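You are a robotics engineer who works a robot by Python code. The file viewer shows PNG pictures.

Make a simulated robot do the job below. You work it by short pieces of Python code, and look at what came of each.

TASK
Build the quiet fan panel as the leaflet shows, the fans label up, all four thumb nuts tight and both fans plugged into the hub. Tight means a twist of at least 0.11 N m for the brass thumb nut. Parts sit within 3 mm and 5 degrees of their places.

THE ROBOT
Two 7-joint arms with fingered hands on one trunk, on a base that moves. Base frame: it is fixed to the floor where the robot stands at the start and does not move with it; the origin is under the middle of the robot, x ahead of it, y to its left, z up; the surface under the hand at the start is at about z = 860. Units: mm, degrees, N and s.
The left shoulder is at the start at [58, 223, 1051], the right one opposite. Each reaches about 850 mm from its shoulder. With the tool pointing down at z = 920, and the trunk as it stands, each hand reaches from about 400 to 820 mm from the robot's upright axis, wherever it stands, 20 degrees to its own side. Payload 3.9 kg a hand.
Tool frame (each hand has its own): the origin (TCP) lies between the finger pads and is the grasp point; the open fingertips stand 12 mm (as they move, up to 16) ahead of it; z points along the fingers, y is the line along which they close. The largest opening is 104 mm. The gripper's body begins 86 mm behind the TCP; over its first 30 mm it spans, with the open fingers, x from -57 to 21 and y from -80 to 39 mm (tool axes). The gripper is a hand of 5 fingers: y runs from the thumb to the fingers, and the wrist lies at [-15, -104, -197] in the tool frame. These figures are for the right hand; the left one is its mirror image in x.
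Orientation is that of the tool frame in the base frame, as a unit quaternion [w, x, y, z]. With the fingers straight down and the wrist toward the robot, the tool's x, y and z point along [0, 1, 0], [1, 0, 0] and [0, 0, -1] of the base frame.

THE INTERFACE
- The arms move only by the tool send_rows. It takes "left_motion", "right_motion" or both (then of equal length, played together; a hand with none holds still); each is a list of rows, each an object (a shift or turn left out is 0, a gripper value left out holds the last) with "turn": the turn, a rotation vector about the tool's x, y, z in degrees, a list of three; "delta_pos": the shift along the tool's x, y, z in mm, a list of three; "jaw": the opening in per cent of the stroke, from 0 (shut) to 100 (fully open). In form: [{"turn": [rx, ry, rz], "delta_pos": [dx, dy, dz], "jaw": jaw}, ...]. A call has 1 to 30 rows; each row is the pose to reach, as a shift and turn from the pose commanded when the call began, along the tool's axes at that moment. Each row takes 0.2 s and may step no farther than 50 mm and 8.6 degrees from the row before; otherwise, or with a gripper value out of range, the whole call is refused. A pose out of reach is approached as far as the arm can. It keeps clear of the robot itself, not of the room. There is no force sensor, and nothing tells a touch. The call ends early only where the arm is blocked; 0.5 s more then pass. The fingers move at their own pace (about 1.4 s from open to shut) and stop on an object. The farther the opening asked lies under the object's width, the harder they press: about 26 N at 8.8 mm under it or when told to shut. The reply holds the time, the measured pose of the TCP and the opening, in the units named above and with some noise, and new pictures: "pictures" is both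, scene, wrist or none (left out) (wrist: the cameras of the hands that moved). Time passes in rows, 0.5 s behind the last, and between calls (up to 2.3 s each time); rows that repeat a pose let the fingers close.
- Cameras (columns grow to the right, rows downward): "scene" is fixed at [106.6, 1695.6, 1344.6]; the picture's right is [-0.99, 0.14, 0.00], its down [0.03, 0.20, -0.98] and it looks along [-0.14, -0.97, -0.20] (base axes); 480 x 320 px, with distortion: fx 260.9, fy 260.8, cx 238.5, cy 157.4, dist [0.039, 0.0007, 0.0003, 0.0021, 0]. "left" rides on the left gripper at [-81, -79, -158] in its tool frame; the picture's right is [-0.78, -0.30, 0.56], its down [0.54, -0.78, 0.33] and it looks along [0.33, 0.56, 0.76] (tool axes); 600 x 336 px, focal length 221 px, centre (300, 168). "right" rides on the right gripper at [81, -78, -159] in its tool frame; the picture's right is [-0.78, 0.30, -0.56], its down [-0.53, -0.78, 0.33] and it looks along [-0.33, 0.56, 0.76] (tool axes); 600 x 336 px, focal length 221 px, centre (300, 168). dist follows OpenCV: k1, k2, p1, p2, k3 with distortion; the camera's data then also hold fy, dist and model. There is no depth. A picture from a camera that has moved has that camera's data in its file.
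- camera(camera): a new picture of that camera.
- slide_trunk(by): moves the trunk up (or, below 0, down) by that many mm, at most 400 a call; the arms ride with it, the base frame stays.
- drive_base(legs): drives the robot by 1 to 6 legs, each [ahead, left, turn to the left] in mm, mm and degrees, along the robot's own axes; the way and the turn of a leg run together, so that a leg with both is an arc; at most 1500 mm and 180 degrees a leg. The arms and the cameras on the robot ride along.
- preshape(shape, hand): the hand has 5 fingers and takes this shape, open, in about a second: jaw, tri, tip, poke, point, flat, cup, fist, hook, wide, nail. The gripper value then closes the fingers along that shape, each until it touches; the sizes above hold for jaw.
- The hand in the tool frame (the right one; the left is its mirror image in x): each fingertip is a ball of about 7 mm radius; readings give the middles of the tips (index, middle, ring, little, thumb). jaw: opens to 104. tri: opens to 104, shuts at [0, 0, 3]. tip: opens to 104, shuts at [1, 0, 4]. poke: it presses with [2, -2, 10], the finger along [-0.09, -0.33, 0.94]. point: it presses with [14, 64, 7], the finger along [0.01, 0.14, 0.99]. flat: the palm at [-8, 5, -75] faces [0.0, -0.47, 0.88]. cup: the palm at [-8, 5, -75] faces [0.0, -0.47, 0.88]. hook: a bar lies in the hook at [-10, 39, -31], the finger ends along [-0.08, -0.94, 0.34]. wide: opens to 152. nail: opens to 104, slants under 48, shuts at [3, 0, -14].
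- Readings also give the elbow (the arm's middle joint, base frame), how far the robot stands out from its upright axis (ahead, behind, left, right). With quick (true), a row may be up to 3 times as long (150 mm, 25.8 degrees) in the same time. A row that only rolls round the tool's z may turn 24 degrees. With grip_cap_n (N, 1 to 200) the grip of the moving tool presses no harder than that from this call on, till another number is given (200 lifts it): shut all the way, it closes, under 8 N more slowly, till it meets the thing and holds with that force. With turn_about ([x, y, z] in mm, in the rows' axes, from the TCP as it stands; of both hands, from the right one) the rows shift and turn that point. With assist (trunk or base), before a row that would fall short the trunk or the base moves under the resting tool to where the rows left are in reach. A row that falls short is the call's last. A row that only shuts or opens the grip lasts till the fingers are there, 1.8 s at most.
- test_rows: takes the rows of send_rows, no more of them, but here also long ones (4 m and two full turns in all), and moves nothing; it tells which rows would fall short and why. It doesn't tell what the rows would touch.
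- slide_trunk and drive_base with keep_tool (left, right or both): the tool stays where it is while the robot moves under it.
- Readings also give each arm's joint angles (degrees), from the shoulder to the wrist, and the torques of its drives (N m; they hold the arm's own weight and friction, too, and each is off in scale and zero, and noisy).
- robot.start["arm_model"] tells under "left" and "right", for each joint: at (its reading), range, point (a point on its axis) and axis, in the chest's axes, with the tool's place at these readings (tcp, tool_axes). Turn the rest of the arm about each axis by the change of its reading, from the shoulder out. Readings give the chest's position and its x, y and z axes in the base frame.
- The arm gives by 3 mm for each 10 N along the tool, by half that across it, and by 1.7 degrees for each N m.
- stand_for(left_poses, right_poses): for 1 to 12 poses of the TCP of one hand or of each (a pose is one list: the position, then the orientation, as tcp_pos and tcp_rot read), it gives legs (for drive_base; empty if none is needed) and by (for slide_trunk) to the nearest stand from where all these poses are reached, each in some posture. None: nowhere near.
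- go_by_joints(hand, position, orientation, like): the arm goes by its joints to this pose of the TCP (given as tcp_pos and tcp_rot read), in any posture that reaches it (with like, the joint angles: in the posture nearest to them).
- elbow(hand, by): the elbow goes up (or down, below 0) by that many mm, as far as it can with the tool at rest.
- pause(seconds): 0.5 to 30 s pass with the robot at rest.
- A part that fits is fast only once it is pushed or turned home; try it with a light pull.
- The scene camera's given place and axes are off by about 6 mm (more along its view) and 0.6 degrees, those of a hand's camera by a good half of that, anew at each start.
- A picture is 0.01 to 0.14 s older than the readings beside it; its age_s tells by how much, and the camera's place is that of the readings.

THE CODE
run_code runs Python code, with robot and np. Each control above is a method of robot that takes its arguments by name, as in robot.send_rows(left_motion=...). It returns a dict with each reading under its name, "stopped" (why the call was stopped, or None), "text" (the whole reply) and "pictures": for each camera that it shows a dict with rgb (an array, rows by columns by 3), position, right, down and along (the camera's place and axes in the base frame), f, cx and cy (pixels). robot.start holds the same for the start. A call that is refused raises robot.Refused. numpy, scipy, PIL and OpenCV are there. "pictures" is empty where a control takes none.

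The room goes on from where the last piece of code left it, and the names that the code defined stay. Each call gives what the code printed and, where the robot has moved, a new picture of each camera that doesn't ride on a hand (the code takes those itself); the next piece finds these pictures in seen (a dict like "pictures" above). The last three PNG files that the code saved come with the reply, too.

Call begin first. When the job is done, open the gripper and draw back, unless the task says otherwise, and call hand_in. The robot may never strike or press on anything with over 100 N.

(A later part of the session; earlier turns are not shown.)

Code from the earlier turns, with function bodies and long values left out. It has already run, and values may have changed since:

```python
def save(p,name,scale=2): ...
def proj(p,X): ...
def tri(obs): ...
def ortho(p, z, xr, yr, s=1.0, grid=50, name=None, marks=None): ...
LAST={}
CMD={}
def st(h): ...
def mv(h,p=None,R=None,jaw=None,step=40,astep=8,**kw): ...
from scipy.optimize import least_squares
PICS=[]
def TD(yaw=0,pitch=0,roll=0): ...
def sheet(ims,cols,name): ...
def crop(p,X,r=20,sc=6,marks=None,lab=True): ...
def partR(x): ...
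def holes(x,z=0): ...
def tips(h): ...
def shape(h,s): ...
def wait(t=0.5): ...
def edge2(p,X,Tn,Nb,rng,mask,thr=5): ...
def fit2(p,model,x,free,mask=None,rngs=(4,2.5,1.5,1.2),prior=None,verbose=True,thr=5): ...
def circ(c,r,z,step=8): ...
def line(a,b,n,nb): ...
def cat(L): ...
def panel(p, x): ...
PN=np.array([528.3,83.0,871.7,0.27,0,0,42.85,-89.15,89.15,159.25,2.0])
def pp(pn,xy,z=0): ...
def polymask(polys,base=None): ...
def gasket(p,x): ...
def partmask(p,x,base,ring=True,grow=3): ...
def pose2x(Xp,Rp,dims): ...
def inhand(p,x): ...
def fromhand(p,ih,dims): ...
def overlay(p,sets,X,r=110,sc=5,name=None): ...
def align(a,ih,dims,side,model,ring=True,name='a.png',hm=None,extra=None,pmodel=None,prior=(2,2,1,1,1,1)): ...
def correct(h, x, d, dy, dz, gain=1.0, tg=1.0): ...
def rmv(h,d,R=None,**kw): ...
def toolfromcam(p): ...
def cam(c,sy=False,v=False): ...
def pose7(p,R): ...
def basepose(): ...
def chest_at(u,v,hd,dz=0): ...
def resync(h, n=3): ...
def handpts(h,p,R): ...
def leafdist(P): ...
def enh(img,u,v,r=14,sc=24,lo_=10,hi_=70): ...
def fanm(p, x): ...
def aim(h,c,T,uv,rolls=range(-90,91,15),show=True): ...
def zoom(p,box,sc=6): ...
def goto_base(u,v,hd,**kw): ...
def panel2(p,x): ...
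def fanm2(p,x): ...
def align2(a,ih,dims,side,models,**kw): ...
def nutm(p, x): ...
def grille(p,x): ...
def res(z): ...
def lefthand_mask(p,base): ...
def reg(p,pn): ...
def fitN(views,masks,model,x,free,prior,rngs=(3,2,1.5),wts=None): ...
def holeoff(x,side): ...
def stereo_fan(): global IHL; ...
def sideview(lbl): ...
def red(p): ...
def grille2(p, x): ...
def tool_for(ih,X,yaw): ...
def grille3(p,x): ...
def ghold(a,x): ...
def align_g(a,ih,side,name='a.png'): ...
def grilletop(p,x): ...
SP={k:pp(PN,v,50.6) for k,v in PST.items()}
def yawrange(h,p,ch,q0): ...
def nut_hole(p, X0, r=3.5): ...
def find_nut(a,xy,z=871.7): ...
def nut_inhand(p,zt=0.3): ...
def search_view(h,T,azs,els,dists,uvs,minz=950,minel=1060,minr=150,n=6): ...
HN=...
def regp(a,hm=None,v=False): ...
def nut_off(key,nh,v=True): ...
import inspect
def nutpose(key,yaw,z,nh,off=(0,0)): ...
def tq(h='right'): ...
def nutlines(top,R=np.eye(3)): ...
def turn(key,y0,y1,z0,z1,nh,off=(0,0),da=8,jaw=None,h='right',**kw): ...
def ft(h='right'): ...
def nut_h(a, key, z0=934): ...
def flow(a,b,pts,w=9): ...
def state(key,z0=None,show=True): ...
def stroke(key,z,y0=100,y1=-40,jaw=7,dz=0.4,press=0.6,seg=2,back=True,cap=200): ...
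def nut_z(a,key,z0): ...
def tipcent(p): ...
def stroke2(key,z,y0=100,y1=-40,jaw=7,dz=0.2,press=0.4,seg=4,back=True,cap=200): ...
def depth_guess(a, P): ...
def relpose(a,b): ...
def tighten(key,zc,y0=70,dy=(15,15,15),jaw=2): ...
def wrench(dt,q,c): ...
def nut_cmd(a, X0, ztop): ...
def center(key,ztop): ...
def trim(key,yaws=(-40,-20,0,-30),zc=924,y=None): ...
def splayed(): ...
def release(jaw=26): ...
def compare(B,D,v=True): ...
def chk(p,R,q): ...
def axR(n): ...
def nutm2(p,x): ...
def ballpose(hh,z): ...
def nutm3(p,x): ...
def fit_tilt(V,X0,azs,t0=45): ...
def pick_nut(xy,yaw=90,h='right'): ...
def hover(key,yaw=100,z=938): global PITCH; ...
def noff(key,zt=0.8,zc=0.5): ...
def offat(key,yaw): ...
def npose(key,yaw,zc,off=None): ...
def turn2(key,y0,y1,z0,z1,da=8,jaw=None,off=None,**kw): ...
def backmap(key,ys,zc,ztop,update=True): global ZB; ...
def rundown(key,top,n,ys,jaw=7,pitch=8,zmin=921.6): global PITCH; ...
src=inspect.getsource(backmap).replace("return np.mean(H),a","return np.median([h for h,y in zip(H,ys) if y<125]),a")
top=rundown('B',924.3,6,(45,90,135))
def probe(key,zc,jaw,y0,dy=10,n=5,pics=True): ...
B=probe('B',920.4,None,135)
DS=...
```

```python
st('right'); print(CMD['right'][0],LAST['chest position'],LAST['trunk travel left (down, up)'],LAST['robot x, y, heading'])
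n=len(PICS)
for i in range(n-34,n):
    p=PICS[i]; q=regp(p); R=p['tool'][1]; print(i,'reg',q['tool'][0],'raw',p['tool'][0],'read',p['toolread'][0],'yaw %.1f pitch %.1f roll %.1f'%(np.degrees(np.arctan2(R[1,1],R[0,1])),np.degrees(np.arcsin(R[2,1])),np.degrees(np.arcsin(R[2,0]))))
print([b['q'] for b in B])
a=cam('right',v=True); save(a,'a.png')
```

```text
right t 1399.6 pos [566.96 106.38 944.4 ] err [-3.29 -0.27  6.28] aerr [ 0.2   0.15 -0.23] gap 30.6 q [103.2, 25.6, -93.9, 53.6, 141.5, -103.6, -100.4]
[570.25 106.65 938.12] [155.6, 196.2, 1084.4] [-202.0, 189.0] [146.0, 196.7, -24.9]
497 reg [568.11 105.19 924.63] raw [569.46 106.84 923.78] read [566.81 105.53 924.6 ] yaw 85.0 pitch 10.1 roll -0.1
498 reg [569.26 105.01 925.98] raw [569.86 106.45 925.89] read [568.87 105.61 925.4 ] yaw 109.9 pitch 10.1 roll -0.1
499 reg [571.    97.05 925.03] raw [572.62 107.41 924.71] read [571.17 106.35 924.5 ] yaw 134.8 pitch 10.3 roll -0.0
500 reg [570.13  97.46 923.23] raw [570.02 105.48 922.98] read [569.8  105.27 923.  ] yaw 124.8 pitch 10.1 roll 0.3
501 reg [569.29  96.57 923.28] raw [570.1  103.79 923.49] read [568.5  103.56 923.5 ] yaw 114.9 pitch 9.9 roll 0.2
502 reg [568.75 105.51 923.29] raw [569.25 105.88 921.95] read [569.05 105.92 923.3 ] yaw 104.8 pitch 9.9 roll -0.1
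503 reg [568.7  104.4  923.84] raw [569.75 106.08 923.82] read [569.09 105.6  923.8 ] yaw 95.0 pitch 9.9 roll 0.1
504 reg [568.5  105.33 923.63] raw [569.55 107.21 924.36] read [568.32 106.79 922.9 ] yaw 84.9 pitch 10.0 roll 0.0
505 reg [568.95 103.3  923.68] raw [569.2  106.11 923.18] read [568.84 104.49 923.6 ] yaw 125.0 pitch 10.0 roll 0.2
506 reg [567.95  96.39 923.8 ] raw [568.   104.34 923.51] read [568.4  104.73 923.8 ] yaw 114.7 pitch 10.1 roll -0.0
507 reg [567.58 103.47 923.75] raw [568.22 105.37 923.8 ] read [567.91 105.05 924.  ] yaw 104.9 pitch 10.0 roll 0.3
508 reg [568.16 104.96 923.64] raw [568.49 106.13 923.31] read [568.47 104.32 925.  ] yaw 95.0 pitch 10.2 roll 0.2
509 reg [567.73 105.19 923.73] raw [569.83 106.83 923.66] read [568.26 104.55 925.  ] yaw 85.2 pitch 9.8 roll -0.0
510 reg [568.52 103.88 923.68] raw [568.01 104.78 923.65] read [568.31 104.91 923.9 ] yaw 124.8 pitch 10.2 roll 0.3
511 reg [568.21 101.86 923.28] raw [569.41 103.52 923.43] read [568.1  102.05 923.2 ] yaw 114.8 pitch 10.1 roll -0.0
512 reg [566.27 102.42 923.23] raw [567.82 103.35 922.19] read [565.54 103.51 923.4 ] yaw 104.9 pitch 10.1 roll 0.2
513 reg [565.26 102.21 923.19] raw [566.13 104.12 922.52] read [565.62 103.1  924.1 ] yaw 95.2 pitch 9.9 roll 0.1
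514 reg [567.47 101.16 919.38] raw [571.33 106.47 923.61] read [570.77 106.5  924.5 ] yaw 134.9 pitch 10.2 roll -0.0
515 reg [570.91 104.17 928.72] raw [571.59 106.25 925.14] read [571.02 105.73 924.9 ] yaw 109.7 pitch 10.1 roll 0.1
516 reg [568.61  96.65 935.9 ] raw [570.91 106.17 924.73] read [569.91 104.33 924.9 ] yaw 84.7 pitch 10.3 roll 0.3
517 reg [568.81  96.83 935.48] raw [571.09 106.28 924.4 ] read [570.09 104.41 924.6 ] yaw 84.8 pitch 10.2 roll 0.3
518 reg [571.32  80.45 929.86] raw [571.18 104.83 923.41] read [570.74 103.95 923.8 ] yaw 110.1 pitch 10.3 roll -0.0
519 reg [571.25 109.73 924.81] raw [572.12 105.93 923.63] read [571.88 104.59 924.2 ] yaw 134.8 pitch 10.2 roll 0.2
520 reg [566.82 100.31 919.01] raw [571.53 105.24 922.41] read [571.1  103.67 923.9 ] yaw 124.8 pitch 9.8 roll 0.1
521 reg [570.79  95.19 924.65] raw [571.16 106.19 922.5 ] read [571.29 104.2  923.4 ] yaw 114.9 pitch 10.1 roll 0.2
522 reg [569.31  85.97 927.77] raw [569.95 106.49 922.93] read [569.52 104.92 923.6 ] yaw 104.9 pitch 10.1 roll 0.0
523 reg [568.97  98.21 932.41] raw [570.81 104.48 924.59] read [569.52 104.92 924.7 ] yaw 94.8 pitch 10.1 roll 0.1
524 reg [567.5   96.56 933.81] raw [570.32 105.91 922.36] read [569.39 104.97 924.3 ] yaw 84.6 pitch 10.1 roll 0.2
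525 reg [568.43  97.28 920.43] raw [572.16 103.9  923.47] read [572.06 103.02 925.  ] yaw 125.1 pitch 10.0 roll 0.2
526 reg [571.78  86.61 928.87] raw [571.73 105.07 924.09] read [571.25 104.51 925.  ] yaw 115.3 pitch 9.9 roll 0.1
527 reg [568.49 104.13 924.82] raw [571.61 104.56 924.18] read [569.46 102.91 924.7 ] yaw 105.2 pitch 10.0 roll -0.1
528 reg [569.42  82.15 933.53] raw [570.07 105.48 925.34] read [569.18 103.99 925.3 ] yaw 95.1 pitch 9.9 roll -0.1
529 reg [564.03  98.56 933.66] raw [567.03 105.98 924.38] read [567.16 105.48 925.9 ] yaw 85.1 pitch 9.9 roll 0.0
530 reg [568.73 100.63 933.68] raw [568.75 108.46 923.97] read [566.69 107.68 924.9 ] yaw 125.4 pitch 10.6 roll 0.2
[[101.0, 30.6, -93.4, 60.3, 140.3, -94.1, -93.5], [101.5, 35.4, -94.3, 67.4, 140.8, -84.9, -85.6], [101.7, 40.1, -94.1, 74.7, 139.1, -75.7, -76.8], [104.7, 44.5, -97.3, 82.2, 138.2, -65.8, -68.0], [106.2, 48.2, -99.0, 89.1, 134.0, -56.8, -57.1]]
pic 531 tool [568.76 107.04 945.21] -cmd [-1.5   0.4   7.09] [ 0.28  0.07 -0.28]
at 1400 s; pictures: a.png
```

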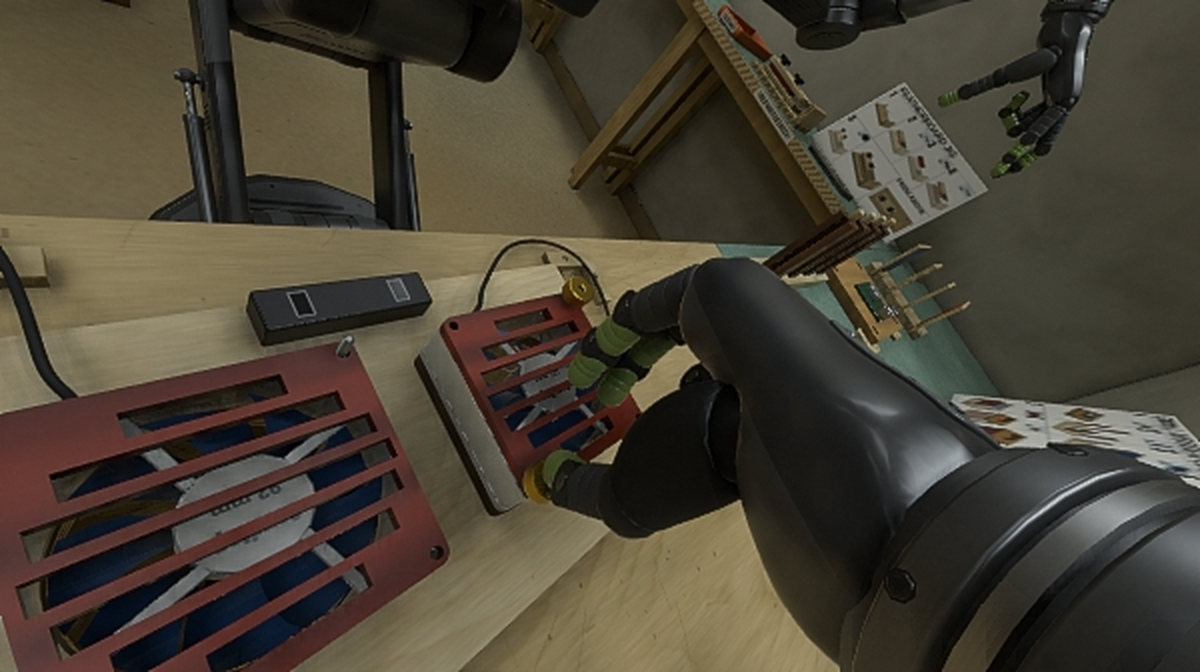

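```python
PITCH=0
rmv('right',[0,0,50],step=15); a=cam('right',v=True)
mv('right',[560,110,1010],TD(60)); b=cam('right',v=True)
mv('right',[560,60,1010],TD(0)); c=cam('right',v=True)
save(a,'a.png'); save(b,'b.png'); save(c,'c.png')
```

```text
right t 1401.2 pos [571.26 104.74 987.3 ] err [ 1.   -1.91 -0.82] aerr [ 0.2   0.15 -0.23] gap 30.0 q [106.4, 24.3, -92.4, 50.7, 142.5, -107.6, -98.2]
pic 532 tool [572.4  106.47 987.27] -cmd [ 2.14 -0.18 -0.85] [ 0.17  0.15 -0.12]
right t 1403.8 pos [ 560.4   108.61 1010.6 ] err [ 0.4  -1.39  0.6 ] aerr [ 0.34 -0.13 -0.03] gap 30.0 q [129.1, 45.8, -111.2, 98.3, 120.8, -53.1, -15.0]
pic 533 tool [ 560.82  108.41 1009.63] -cmd [ 0.82 -1.59 -0.37] [ 0.18 -0.11  0.05]
right t 1405.8 pos [ 560.35   59.04 1009.7 ] err [ 0.35 -0.96 -0.3 ] aerr [ 0.1  -0.06 -0.22] gap 30.0 q [142.1, 44.7, -122.3, 113.2, 84.2, -63.0, 68.6]
pic 534 tool [ 561.14   59.76 1009.21] -cmd [ 1.14 -0.24 -0.79] [ 0.33 -0.1  -0.32]
at 1406 s; pictures: scene, a.png, b.png, c.png
```

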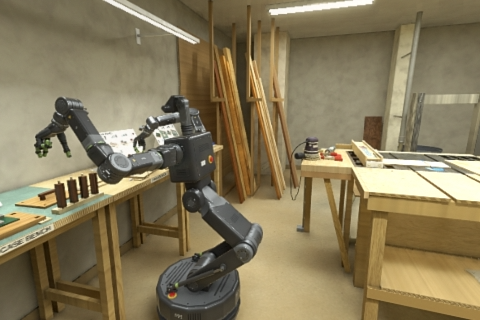

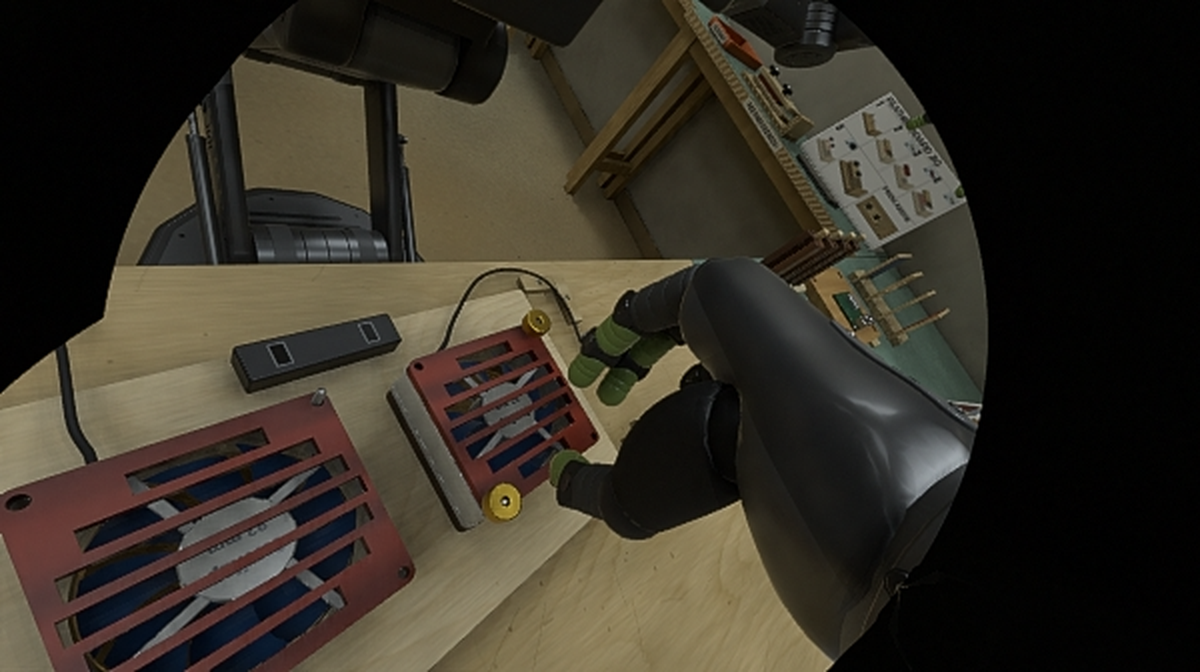

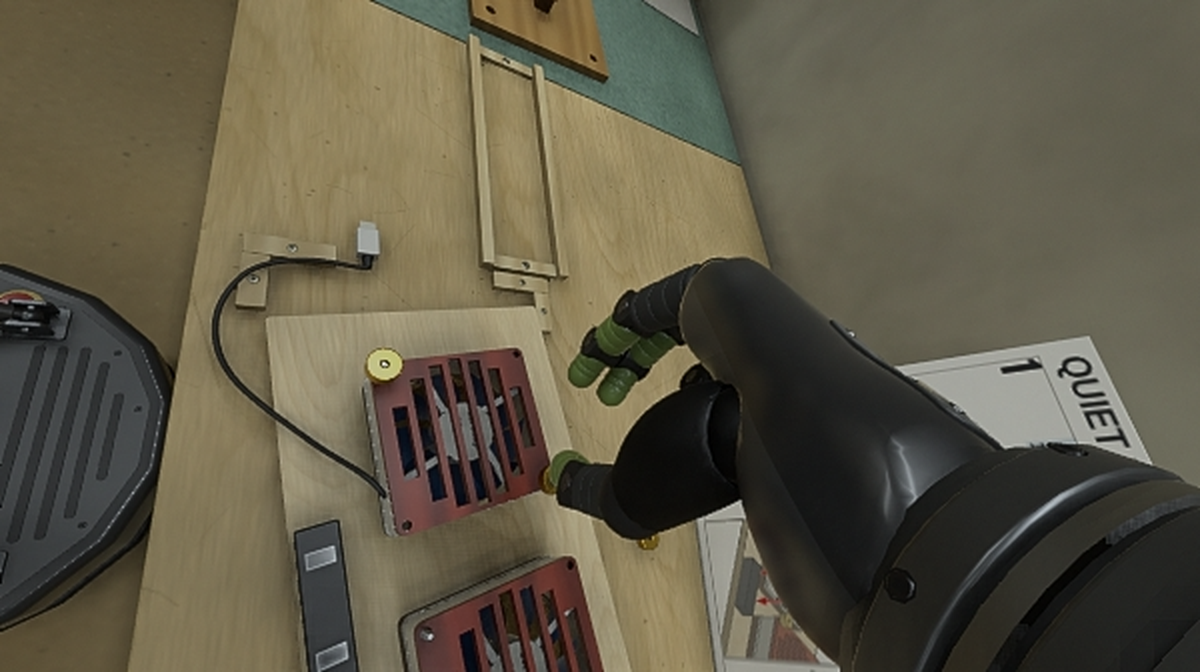

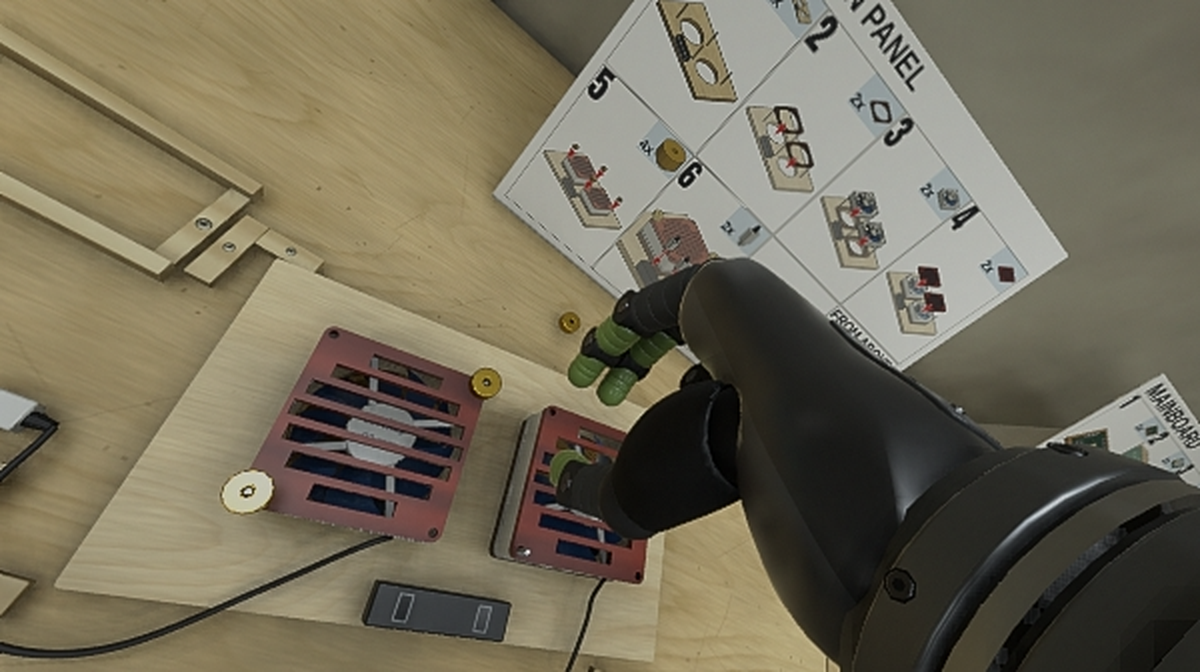

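```python
print(PN)
mv('right',[540,0,1030],TD(50),verbose=False); d=cam('right',v=True); save(d,'a.png')
mv('right',[540,-20,1030],TD(-30),verbose=False); e=cam('right',v=True); save(e,'b.png')
```

```text
[528.3   83.   871.7    0.27   0.     0.    42.85 -89.15  89.15 159.25   2.  ]
pic 535 tool [ 540.55   -2.28 1030.48] -cmd [ 0.55 -2.28  0.48] [ 0.08 -0.12 -0.14]
pic 536 tool [ 541.28  -19.98 1029.68] -cmd [ 1.28  0.02 -0.32] [-0.01 -0.27 -0.18]
at 1410 s; pictures: scene, a.png, b.png
```

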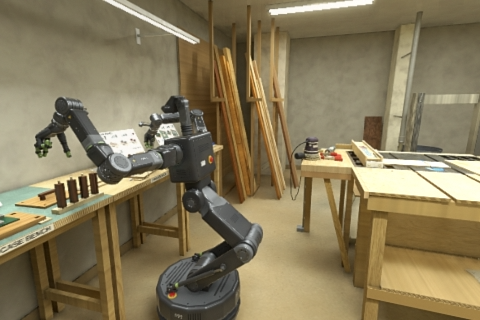

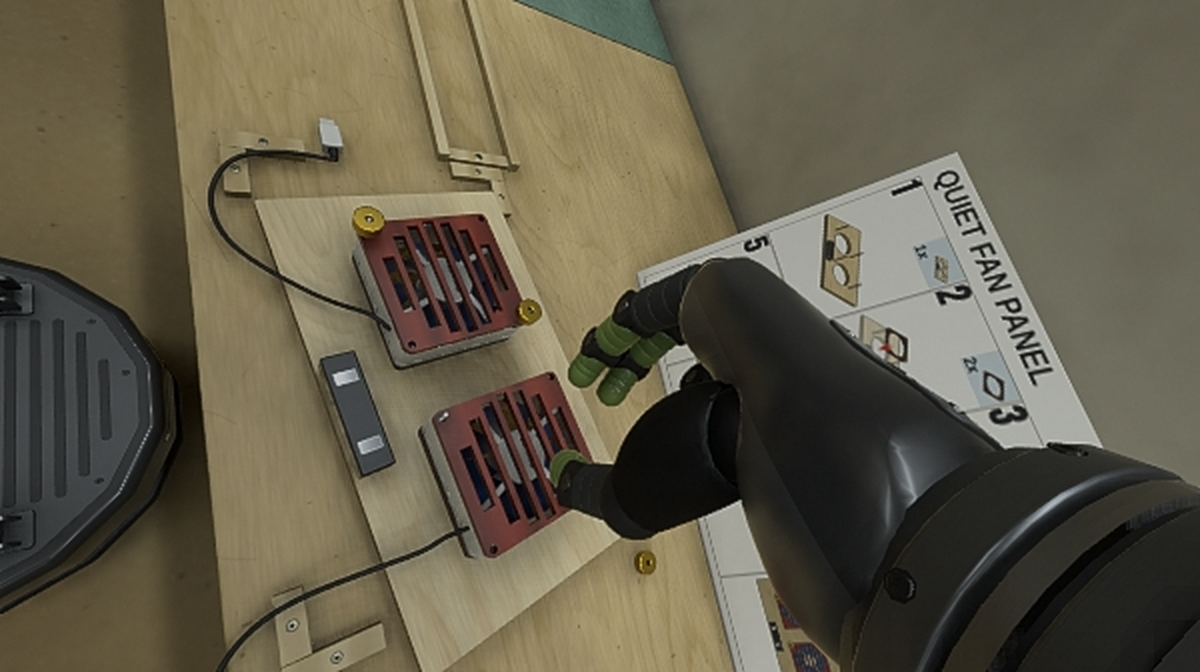

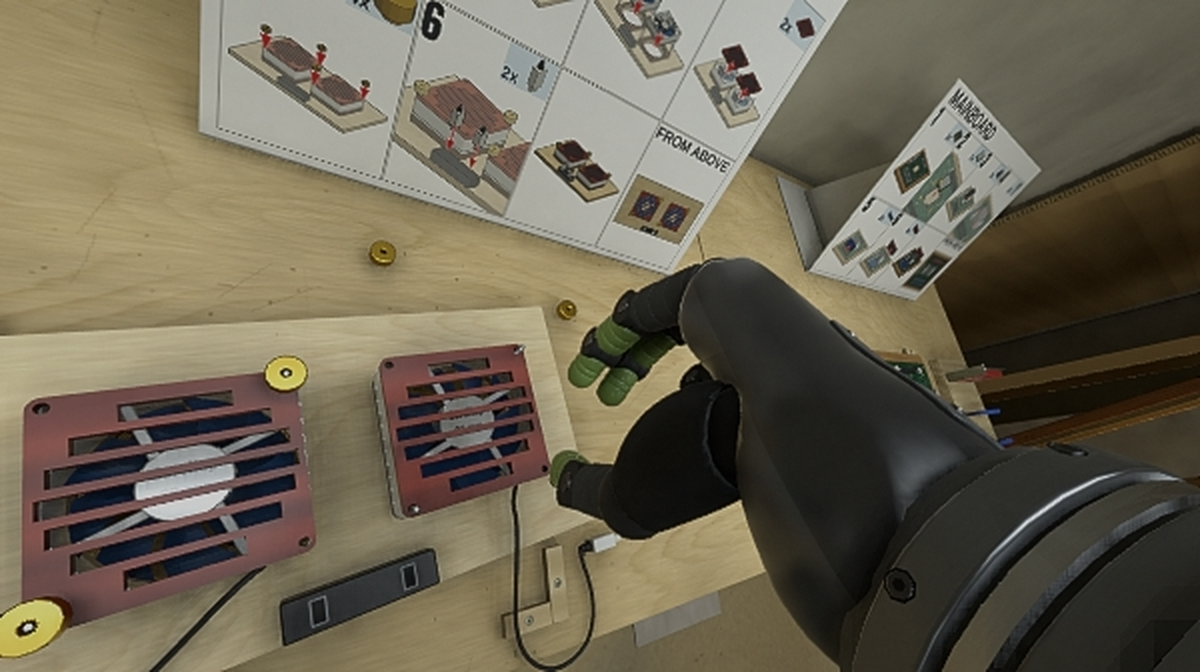

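```python
RL=partR(PN); loc=lambda X:RL.T@(np.array(X,float)-PN[:3])
LA=loc([*SP['A'][:2],923.5]);LB=loc([*SP['B'][:2],923.8]);LC=loc(SP['C']);LD=loc(SP['D'])
FL=np.array([-89.15,159.25,0]);BL=np.array([89.15,159.25,0]);BR=np.array([89.15,-159.25,0])
obs=[(d,LA,368,218),(d,LB,529,311),(d,LC,443,415),(d,FL,255,201),(d,BL,492,192),(e,LB,286,373),(e,LA,28,627),(e,LD,520,350),(e,LC,414,510),(e,BR,542,307),(c,LA,247,491),(c,LB,486,382),(c,LC,525,551),(c,FL,54,588),(c,BL,276,259)]
f=lambda x:np.concatenate([proj(p,partR(x)@L+x[:3])-[u/2,v/2] for p,L,u,v in obs])
s=least_squares(f,PN[:6],loss='soft_l1'); print(s.x,np.round(s.fun,1))
PC=np.r_[s.x,PN[6:]]
PC=fitN([b,c,d,e],[HN]*4,panel2,PC,[0,1,2,3,4,5],[3,3,3,1,1,1],rngs=(2,1.5,1.2)); print(PC,fitN.med)
for nm,L in (('FL',FL),('BL',BL),('BR',BR),('FR',-BL)): print(nm,partR(PC)@(L-[0,0,12])+PC[:3])
print('A',partR(PC)@LA+PC[:3],'B',partR(PC)@LB+PC[:3])
ims=[ortho(p,866,(400,720),(-160,300),1.6,marks=[pp(PN,xy) for xy in (FL,BL,BR,-BL)]) for p in (d,e,c,b)]
sheet(ims,2,'a.png')
```

```text
[552.39  57.68 873.22   9.15  -1.6   -0.02] [ 0.8  1.   0.1 -0.4  1.1 -0.7  0.1 -0.2  0.  -0.1 -0.8  1.1 -0.3  0.9 -0.1 -0.7  0.   0.3 -1.4  0.5  1.1  0.4  0.1  0.6  0.3  0.5  0.2 -0.5  0.7
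  0.2]
[552.31  57.1  875.47   9.21  -1.85  -0.13  42.85 -89.15  89.15 159.25   2.  ] 0.31939996491670153
FL [438.93 199.57 858.12]
BL [614.93 228.11 858.54]
BR [665.87 -86.12 868.82]
FR [ 489.87 -114.67  868.4 ]
A [494.06 157.94 923.68] B [588.68  89.76 926.84]
at 1410 s; pictures: a.png
```

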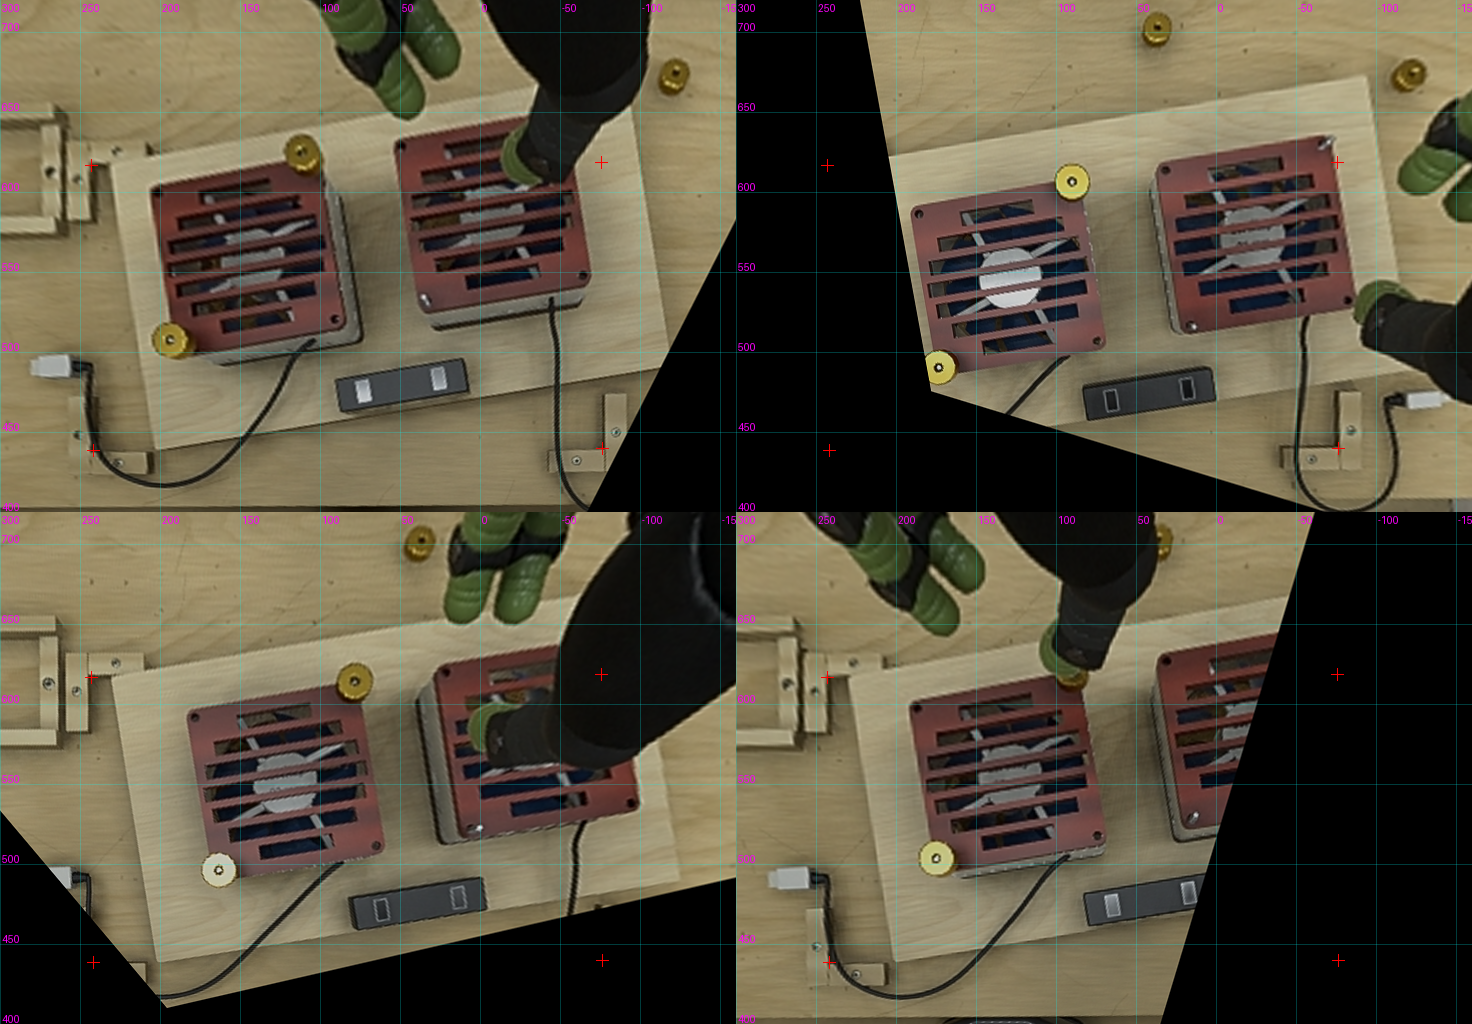

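```python
mv('right',[520,150,1020],TD(0),verbose=False); shape('right','tip'); mv('right',[491,262,935],TD(0),jaw=36); wait(0.5)
a=cam('right',v=True); print(np.array(LAST['right_fingertips']))
mv('right',[500,250,935],TD(60)); b=cam('right',v=True)
save(a,'a.png'); save(b,'b.png')
sheet([ortho(p,869.7,(410,540),(190,320),5,grid=10) for p in (a,b)],2,'c.png')
```

```text
tip 99.0 [[1.6, 58.7, 2.1], [-8.5, -4.7, -43.9], [-25.1, -6.7, -55.5], [-36.0, -7.6, -62.0], [0.5, -59.0, 1.4]]
right t 1414.7 pos [492.91 259.97 935.1 ] err [ 1.91 -2.03  0.1 ] aerr [-0.19  0.12 -0.16] gap 37.6 q [131.1, 12.3, -112.5, 115.2, 76.7, -70.6, 105.9]
pic 537 tool [492.61 261.4  935.7 ] -cmd [ 1.61 -0.6   0.7 ] [-0.07  0.17 -0.34]
[[  0.1  25.    4.6]
 [ -9.3  -3.  -46.8]
 [-25.1  -6.7 -55.5]
 [-36.   -7.6 -62. ]
 [ -1.1 -27.3   3.5]]
right t 1418.0 pos [501.68 248.28 935.1 ] err [ 1.68 -1.72  0.1 ] aerr [ 0.1  -0.35 -0.03] gap 37.8 q [122.9, 30.1, -110.8, 111.3, 94.2, -40.2, 22.4]
pic 538 tool [502.26 248.65 935.8 ] -cmd [ 2.26 -1.35  0.8 ] [ 0.06 -0.33  0.  ]
at 1418 s; pictures: scene, a.png, b.png, c.png
```

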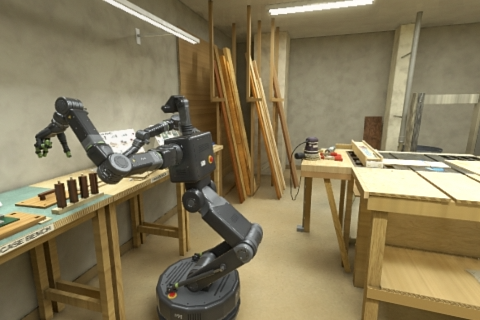

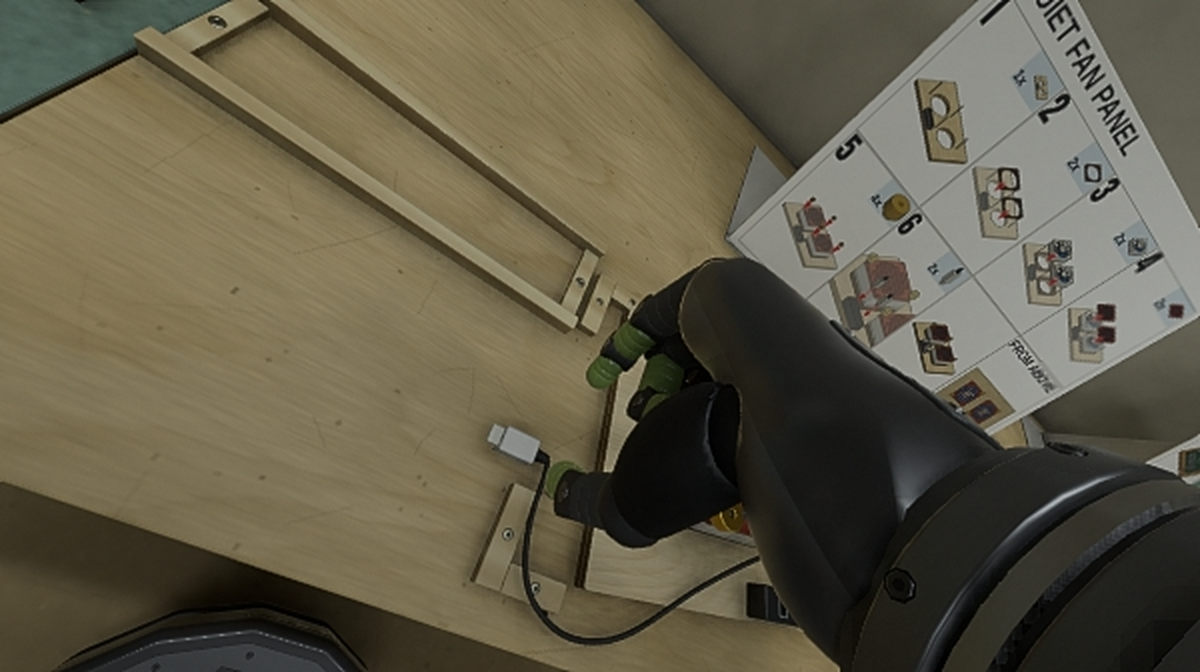

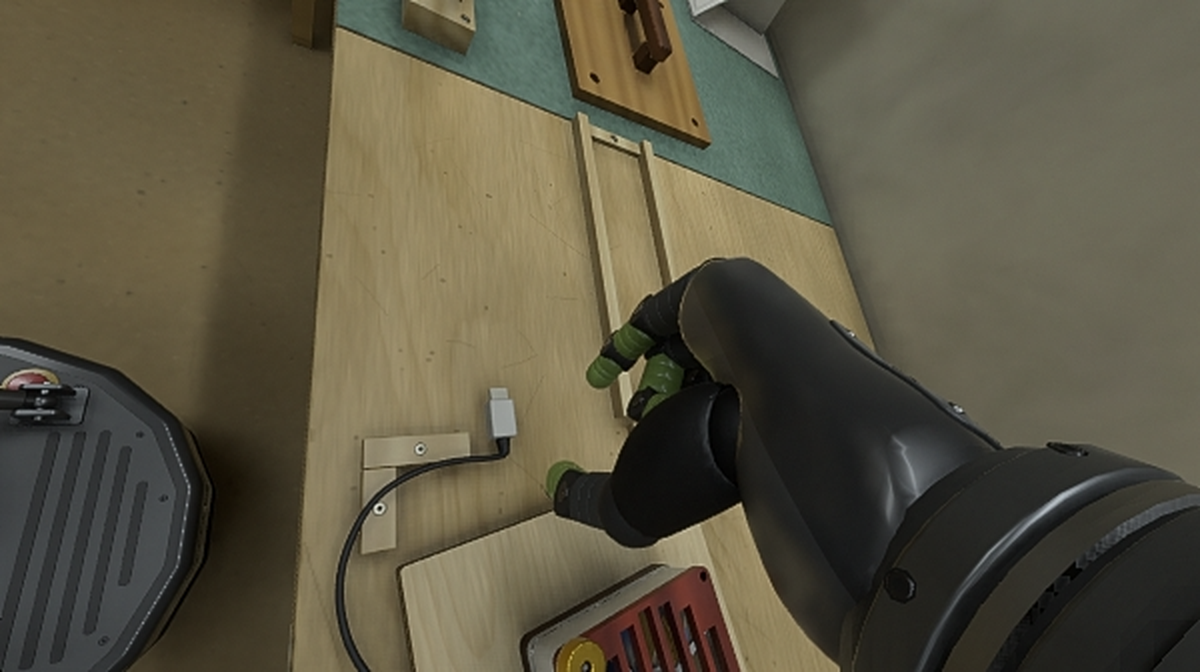

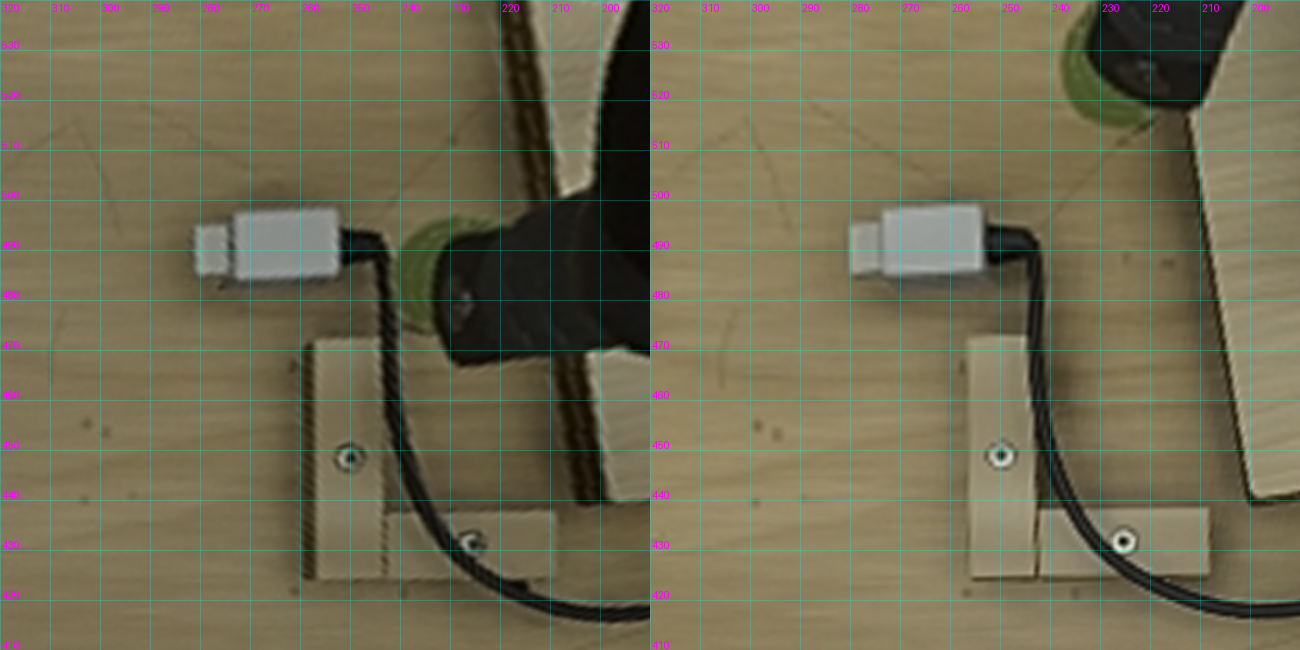

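```python
R1=TD(2); dd=np.array([-1.8,1.2,-0.4])
mv('right',np.array([492.5,266.5,900])+dd,R1,jaw=25,verbose=False); wait(0.5); a=cam('right',v=True); print(ft())
mv('right',np.array([492.5,266.5,871.6])+dd,R1,step=6); b=cam('right',v=True)
mv('right',jaw=10,grip_cap_n=200,verbose=False); wait(0.6); print(ft()); c=cam('right',v=True)
rmv('right',[0,0,18],step=5,verbose=False); d=cam('right',v=True); print(ft())
sheet([zoom(p,(240,160,350,270),4) for p in (a,b,c,d)],2,'a.png')
```

```text
pic 539 tool [490.5  266.25 899.18] -cmd [-0.2  -1.45 -0.42] [ 0.23 -0.12 -0.09]
[  0.2  20.6   3.5  -9.3  -3.  -46.8  -0.8 -20.6   3. ]
right t 1422.0 pos [491.88 266.44 872.5 ] err [ 1.18 -1.26  1.3 ] aerr [ 0.04 -0.16 -0.  ] gap 26.4 q [123.2, 10.0, -116.8, 116.2, 65.3, -68.9, 111.8]
pic 540 tool [492.65 265.96 873.75] -cmd [ 1.95 -1.74  2.55] [-0.02 -0.21 -0.16]
[  0.7  11.    4.2  -8.1  -2.4 -56.8  -0.1 -14.    3.5]
pic 541 tool [490.73 267.71 872.76] -cmd [0.03 0.01 1.56] [ 0.12 -0.21 -0.08]
pic 542 tool [491.66 267.43 888.89] -cmd [ 0.96 -0.27 -0.31] [ 0.13 -0.1  -0.08]
[  0.7  11.    4.2  -7.6  -1.2 -58.    1.9 -12.9   3.2]
at 1425 s; pictures: scene, a.png
```

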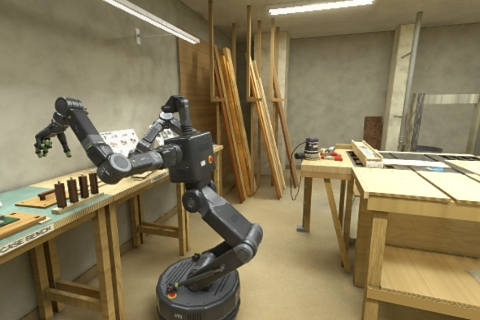

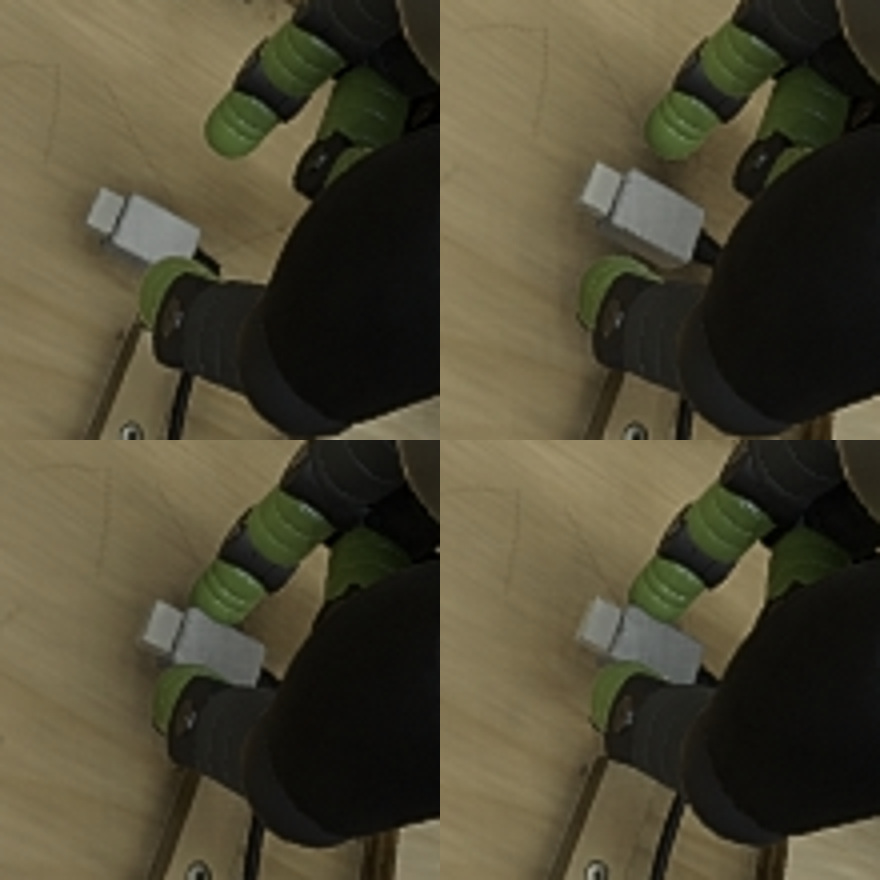

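```python
mv('right',[484,298,890],R1,step=8,verbose=False); mv('right',[484,298,873.2],R1,step=4,verbose=False); a=cam('right',v=True)
mv('right',jaw=30,verbose=False); wait(0.5); rmv('right',[0,0,60],step=15,verbose=False)
mv('right',[500,250,960],TD(50),verbose=False); b=cam('right',v=True); save(b,'a.png'); ortho(b,868.7,(400,540),(150,330),4,grid=10).save('b.png')
```

```text
pic 543 tool [486.01 296.8  874.59] -cmd [ 2.01 -1.2   1.39] [ 0.06 -0.24 -0.02]
pic 544 tool [501.27 248.09 959.48] -cmd [ 1.27 -1.91 -0.52] [-0.13  0.12 -0.06]
at 1433 s; pictures: scene, a.png, b.png
```

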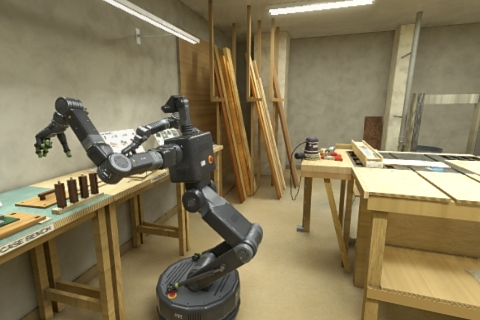

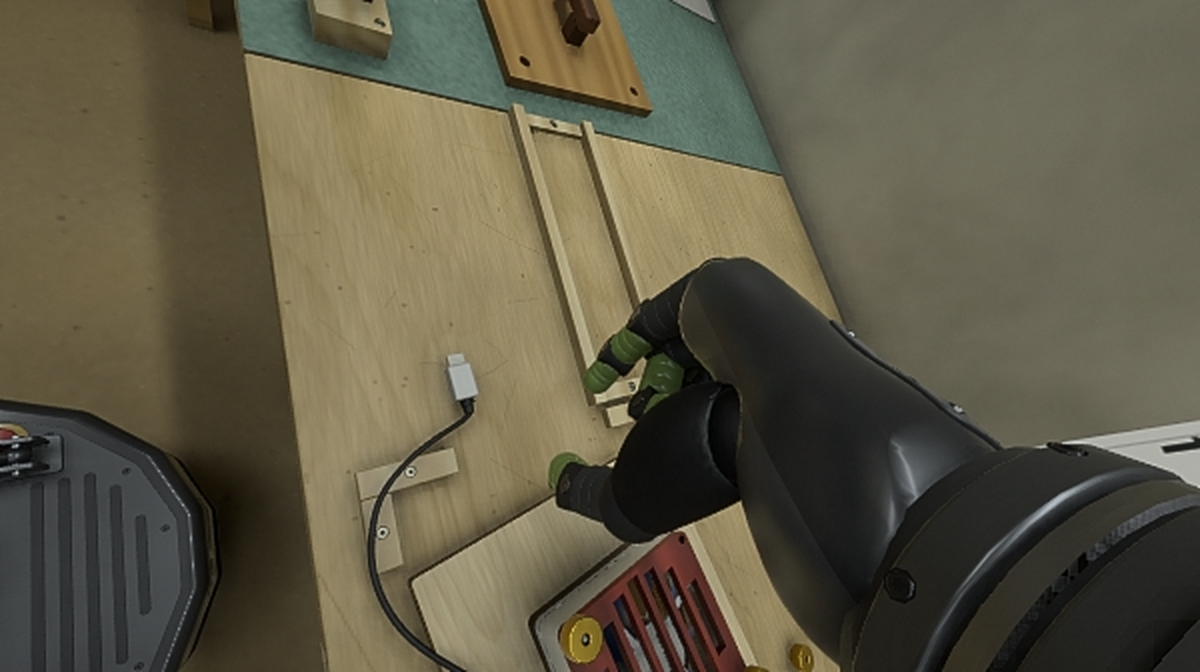

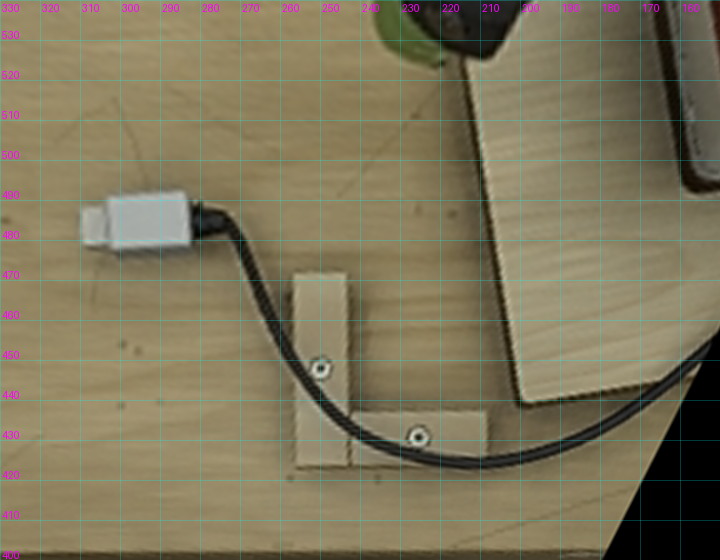

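```python
V=[]
for p_,y in (([500,70,965],0),([500,30,960],60),([490,20,960],100),([505,40,965],-35)):
    mv('right',p_,TD(y),verbose=False); V.append(cam('right',v=True))
Hc=partR(PC)@np.array([-77,1,18])+PC[:3]; print(Hc)
sheet([crop(p,Hc,70,4,[Hc]) for p in V],2,'a.png')
PCs=[fit2(p,panel2,PC,[0,1,2,3,4,5],HN,prior=[2,2,1,.3,.3,.3]) for p in V]
```

```text
pic 545 tool [499.79  67.89 964.53] -cmd [-0.21 -2.11 -0.47] [-0.07  0.08 -0.18]
pic 546 tool [500.11  28.3  959.67] -cmd [ 0.11 -1.7  -0.33] [ 0.09 -0.05 -0.25]
pic 547 tool [491.41  17.36 959.98] -cmd [ 1.41 -2.64 -0.02] [ 0.03 -0.08 -0.05]
pic 548 tool [505.27  40.48 966.81] -cmd [0.27 0.48 1.81] [ 0.27 -0.33 -0.15]
[476.01  46.33 893.24]
fit [551.87  56.63 875.7    9.15  -1.86  -0.17  42.85 -89.15  89.15 159.25   2.  ] n 140 med 0.049 sd [0.05 0.04 0.14 0.02 0.05 0.08]
fit [551.9   55.68 875.17   9.36  -0.89  -0.18  42.85 -89.15  89.15 159.25   2.  ] n 129 med 0.137 sd [0.1  0.12 0.12 0.04 0.07 0.14]
fit [551.88  56.97 875.25   9.18  -1.77  -0.12  42.85 -89.15  89.15 159.25   2.  ] n 66 med 0.035 sd [0.14 1.1  0.57 0.06 0.24 0.21]
fit [551.9   57.42 876.51   9.14  -1.8   -0.28  42.85 -89.15  89.15 159.25   2.  ] n 149 med 0.124 sd [0.06 0.06 0.15 0.03 0.07 0.07]
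at 1443 s; pictures: scene, a.png
```

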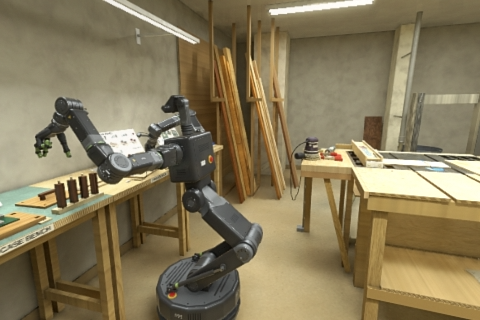

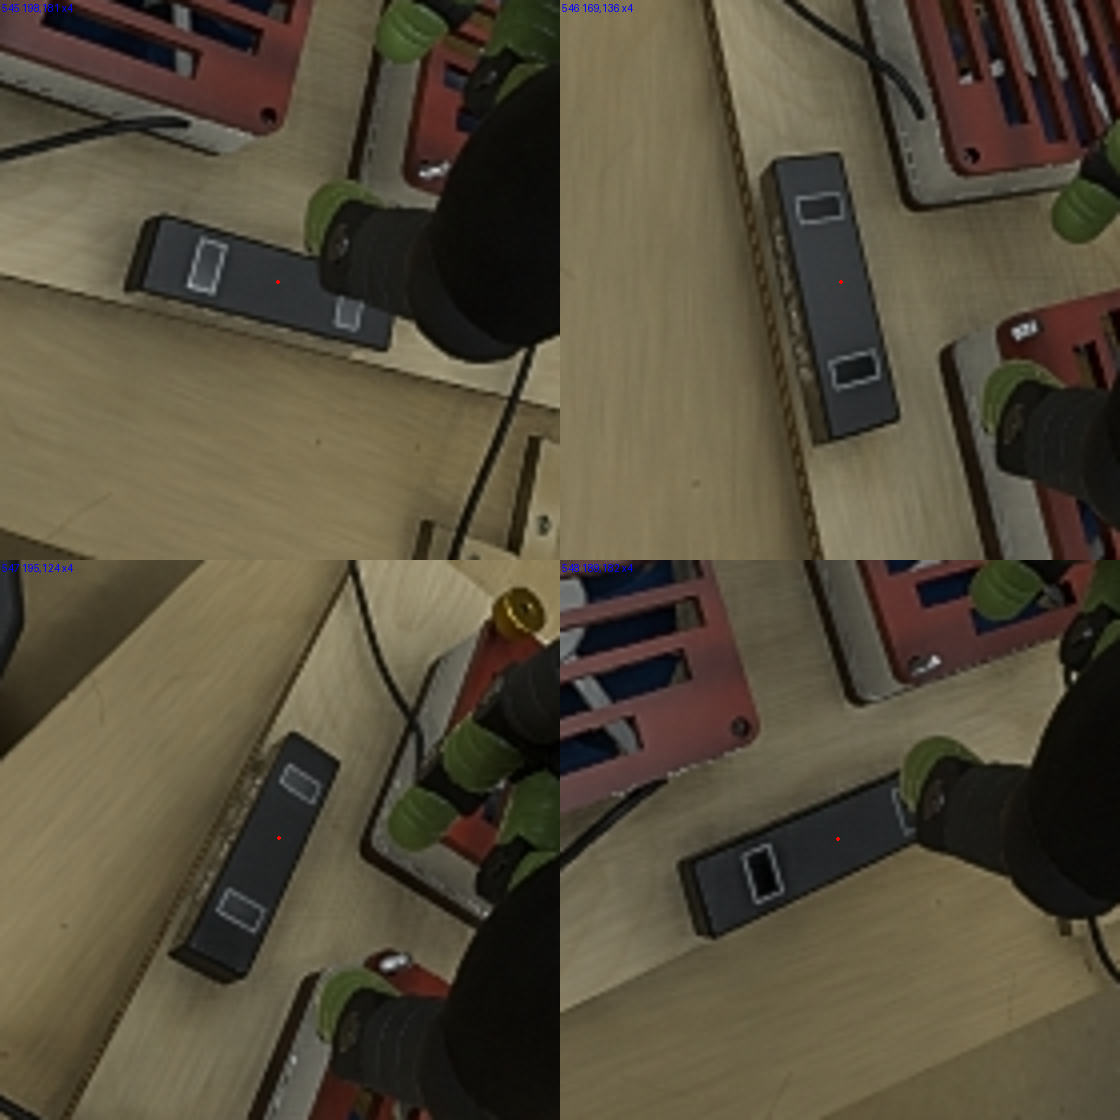

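```python
PC[:6]=[551.9,56.8,875.6,9.18,-1.8,-0.15]
PCs=[fit2(p,panel2,PC,[0,1,2,3,4,5],HN,prior=[1,1,.7,.15,.12,.12]) for p in V]
W=[reg(p,x) for p,x in zip(V,PCs)]
S1,r=tri([(W[0],198+207/4,163+266/4),(W[1],169+(820-560)/4,136+208/4),(W[2],195+300/4,124+(784-560)/4),(W[3],169+(762-560)/4,182+(873-560)/4)]); print(S1,np.round(r,1).tolist())
print([ (int(round(proj(p,Hc)[0]))-70,int(round(proj(p,Hc)[1]))-70) for p in V])
```

```text
fit [551.87  56.62 875.69   9.15  -1.85  -0.16  42.85 -89.15  89.15 159.25   2.  ] n 141 med 0.048 sd [0.05 0.04 0.14 0.02 0.05 0.07]
fit [551.58  57.15 875.34   9.12  -1.71  -0.09  42.85 -89.15  89.15 159.25   2.  ] n 123 med 0.088 sd [0.08 0.15 0.1  0.04 0.08 0.09]
fit [551.88  56.95 875.27   9.18  -1.77  -0.12  42.85 -89.15  89.15 159.25   2.  ] n 66 med 0.037 sd [0.09 0.59 0.33 0.04 0.11 0.11]
fit [552.19  57.28 876.87   9.17  -1.67   0.18  42.85 -89.15  89.15 159.25   2.  ] n 154 med 0.106 sd [0.04 0.04 0.14 0.02 0.05 0.06]
[460.4  112.05 873.19] [[-8.7, 8.4], [2.3, -3.4], [2.9, 2.5], [6.9, -6.0]]
[(198, 181), (169, 136), (195, 124), (189, 182)]
at 1443 s; pictures: none, as the robot has not moved
```

```python
S1,r=tri([(W[0],198+207/4,181+266/4),(W[1],169+(820-560)/4,136+208/4),(W[2],195+300/4,124+(784-560)/4),(W[3],189+(762-560)/4,182+(873-560)/4)]); print(S1,np.round(r,1).tolist(),loc(S1))
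S2,r=tri([(W[1],169+(855-560)/4,136+369/4),(W[2],195+240/4,124+(911-560)/4)]); print(S2,np.round(r,1).tolist(),loc(S2))
sheet([ortho(p,S1[2],(432,472),(35,132),10,grid=5) for p in W],1,'a.png')
```

```text
[451.21 104.55 887.5 ] [[-0.3, -0.1], [-0.1, 0.2], [0.1, -0.2], [0.4, -0.3]] [-76.99  21.92  15.8 ]
[452.06  60.69 885.59] [[-0.2, 0.1], [0.2, 0.0]] [-76.34 -21.95  13.89]
at 1443 s; pictures: a.png
```

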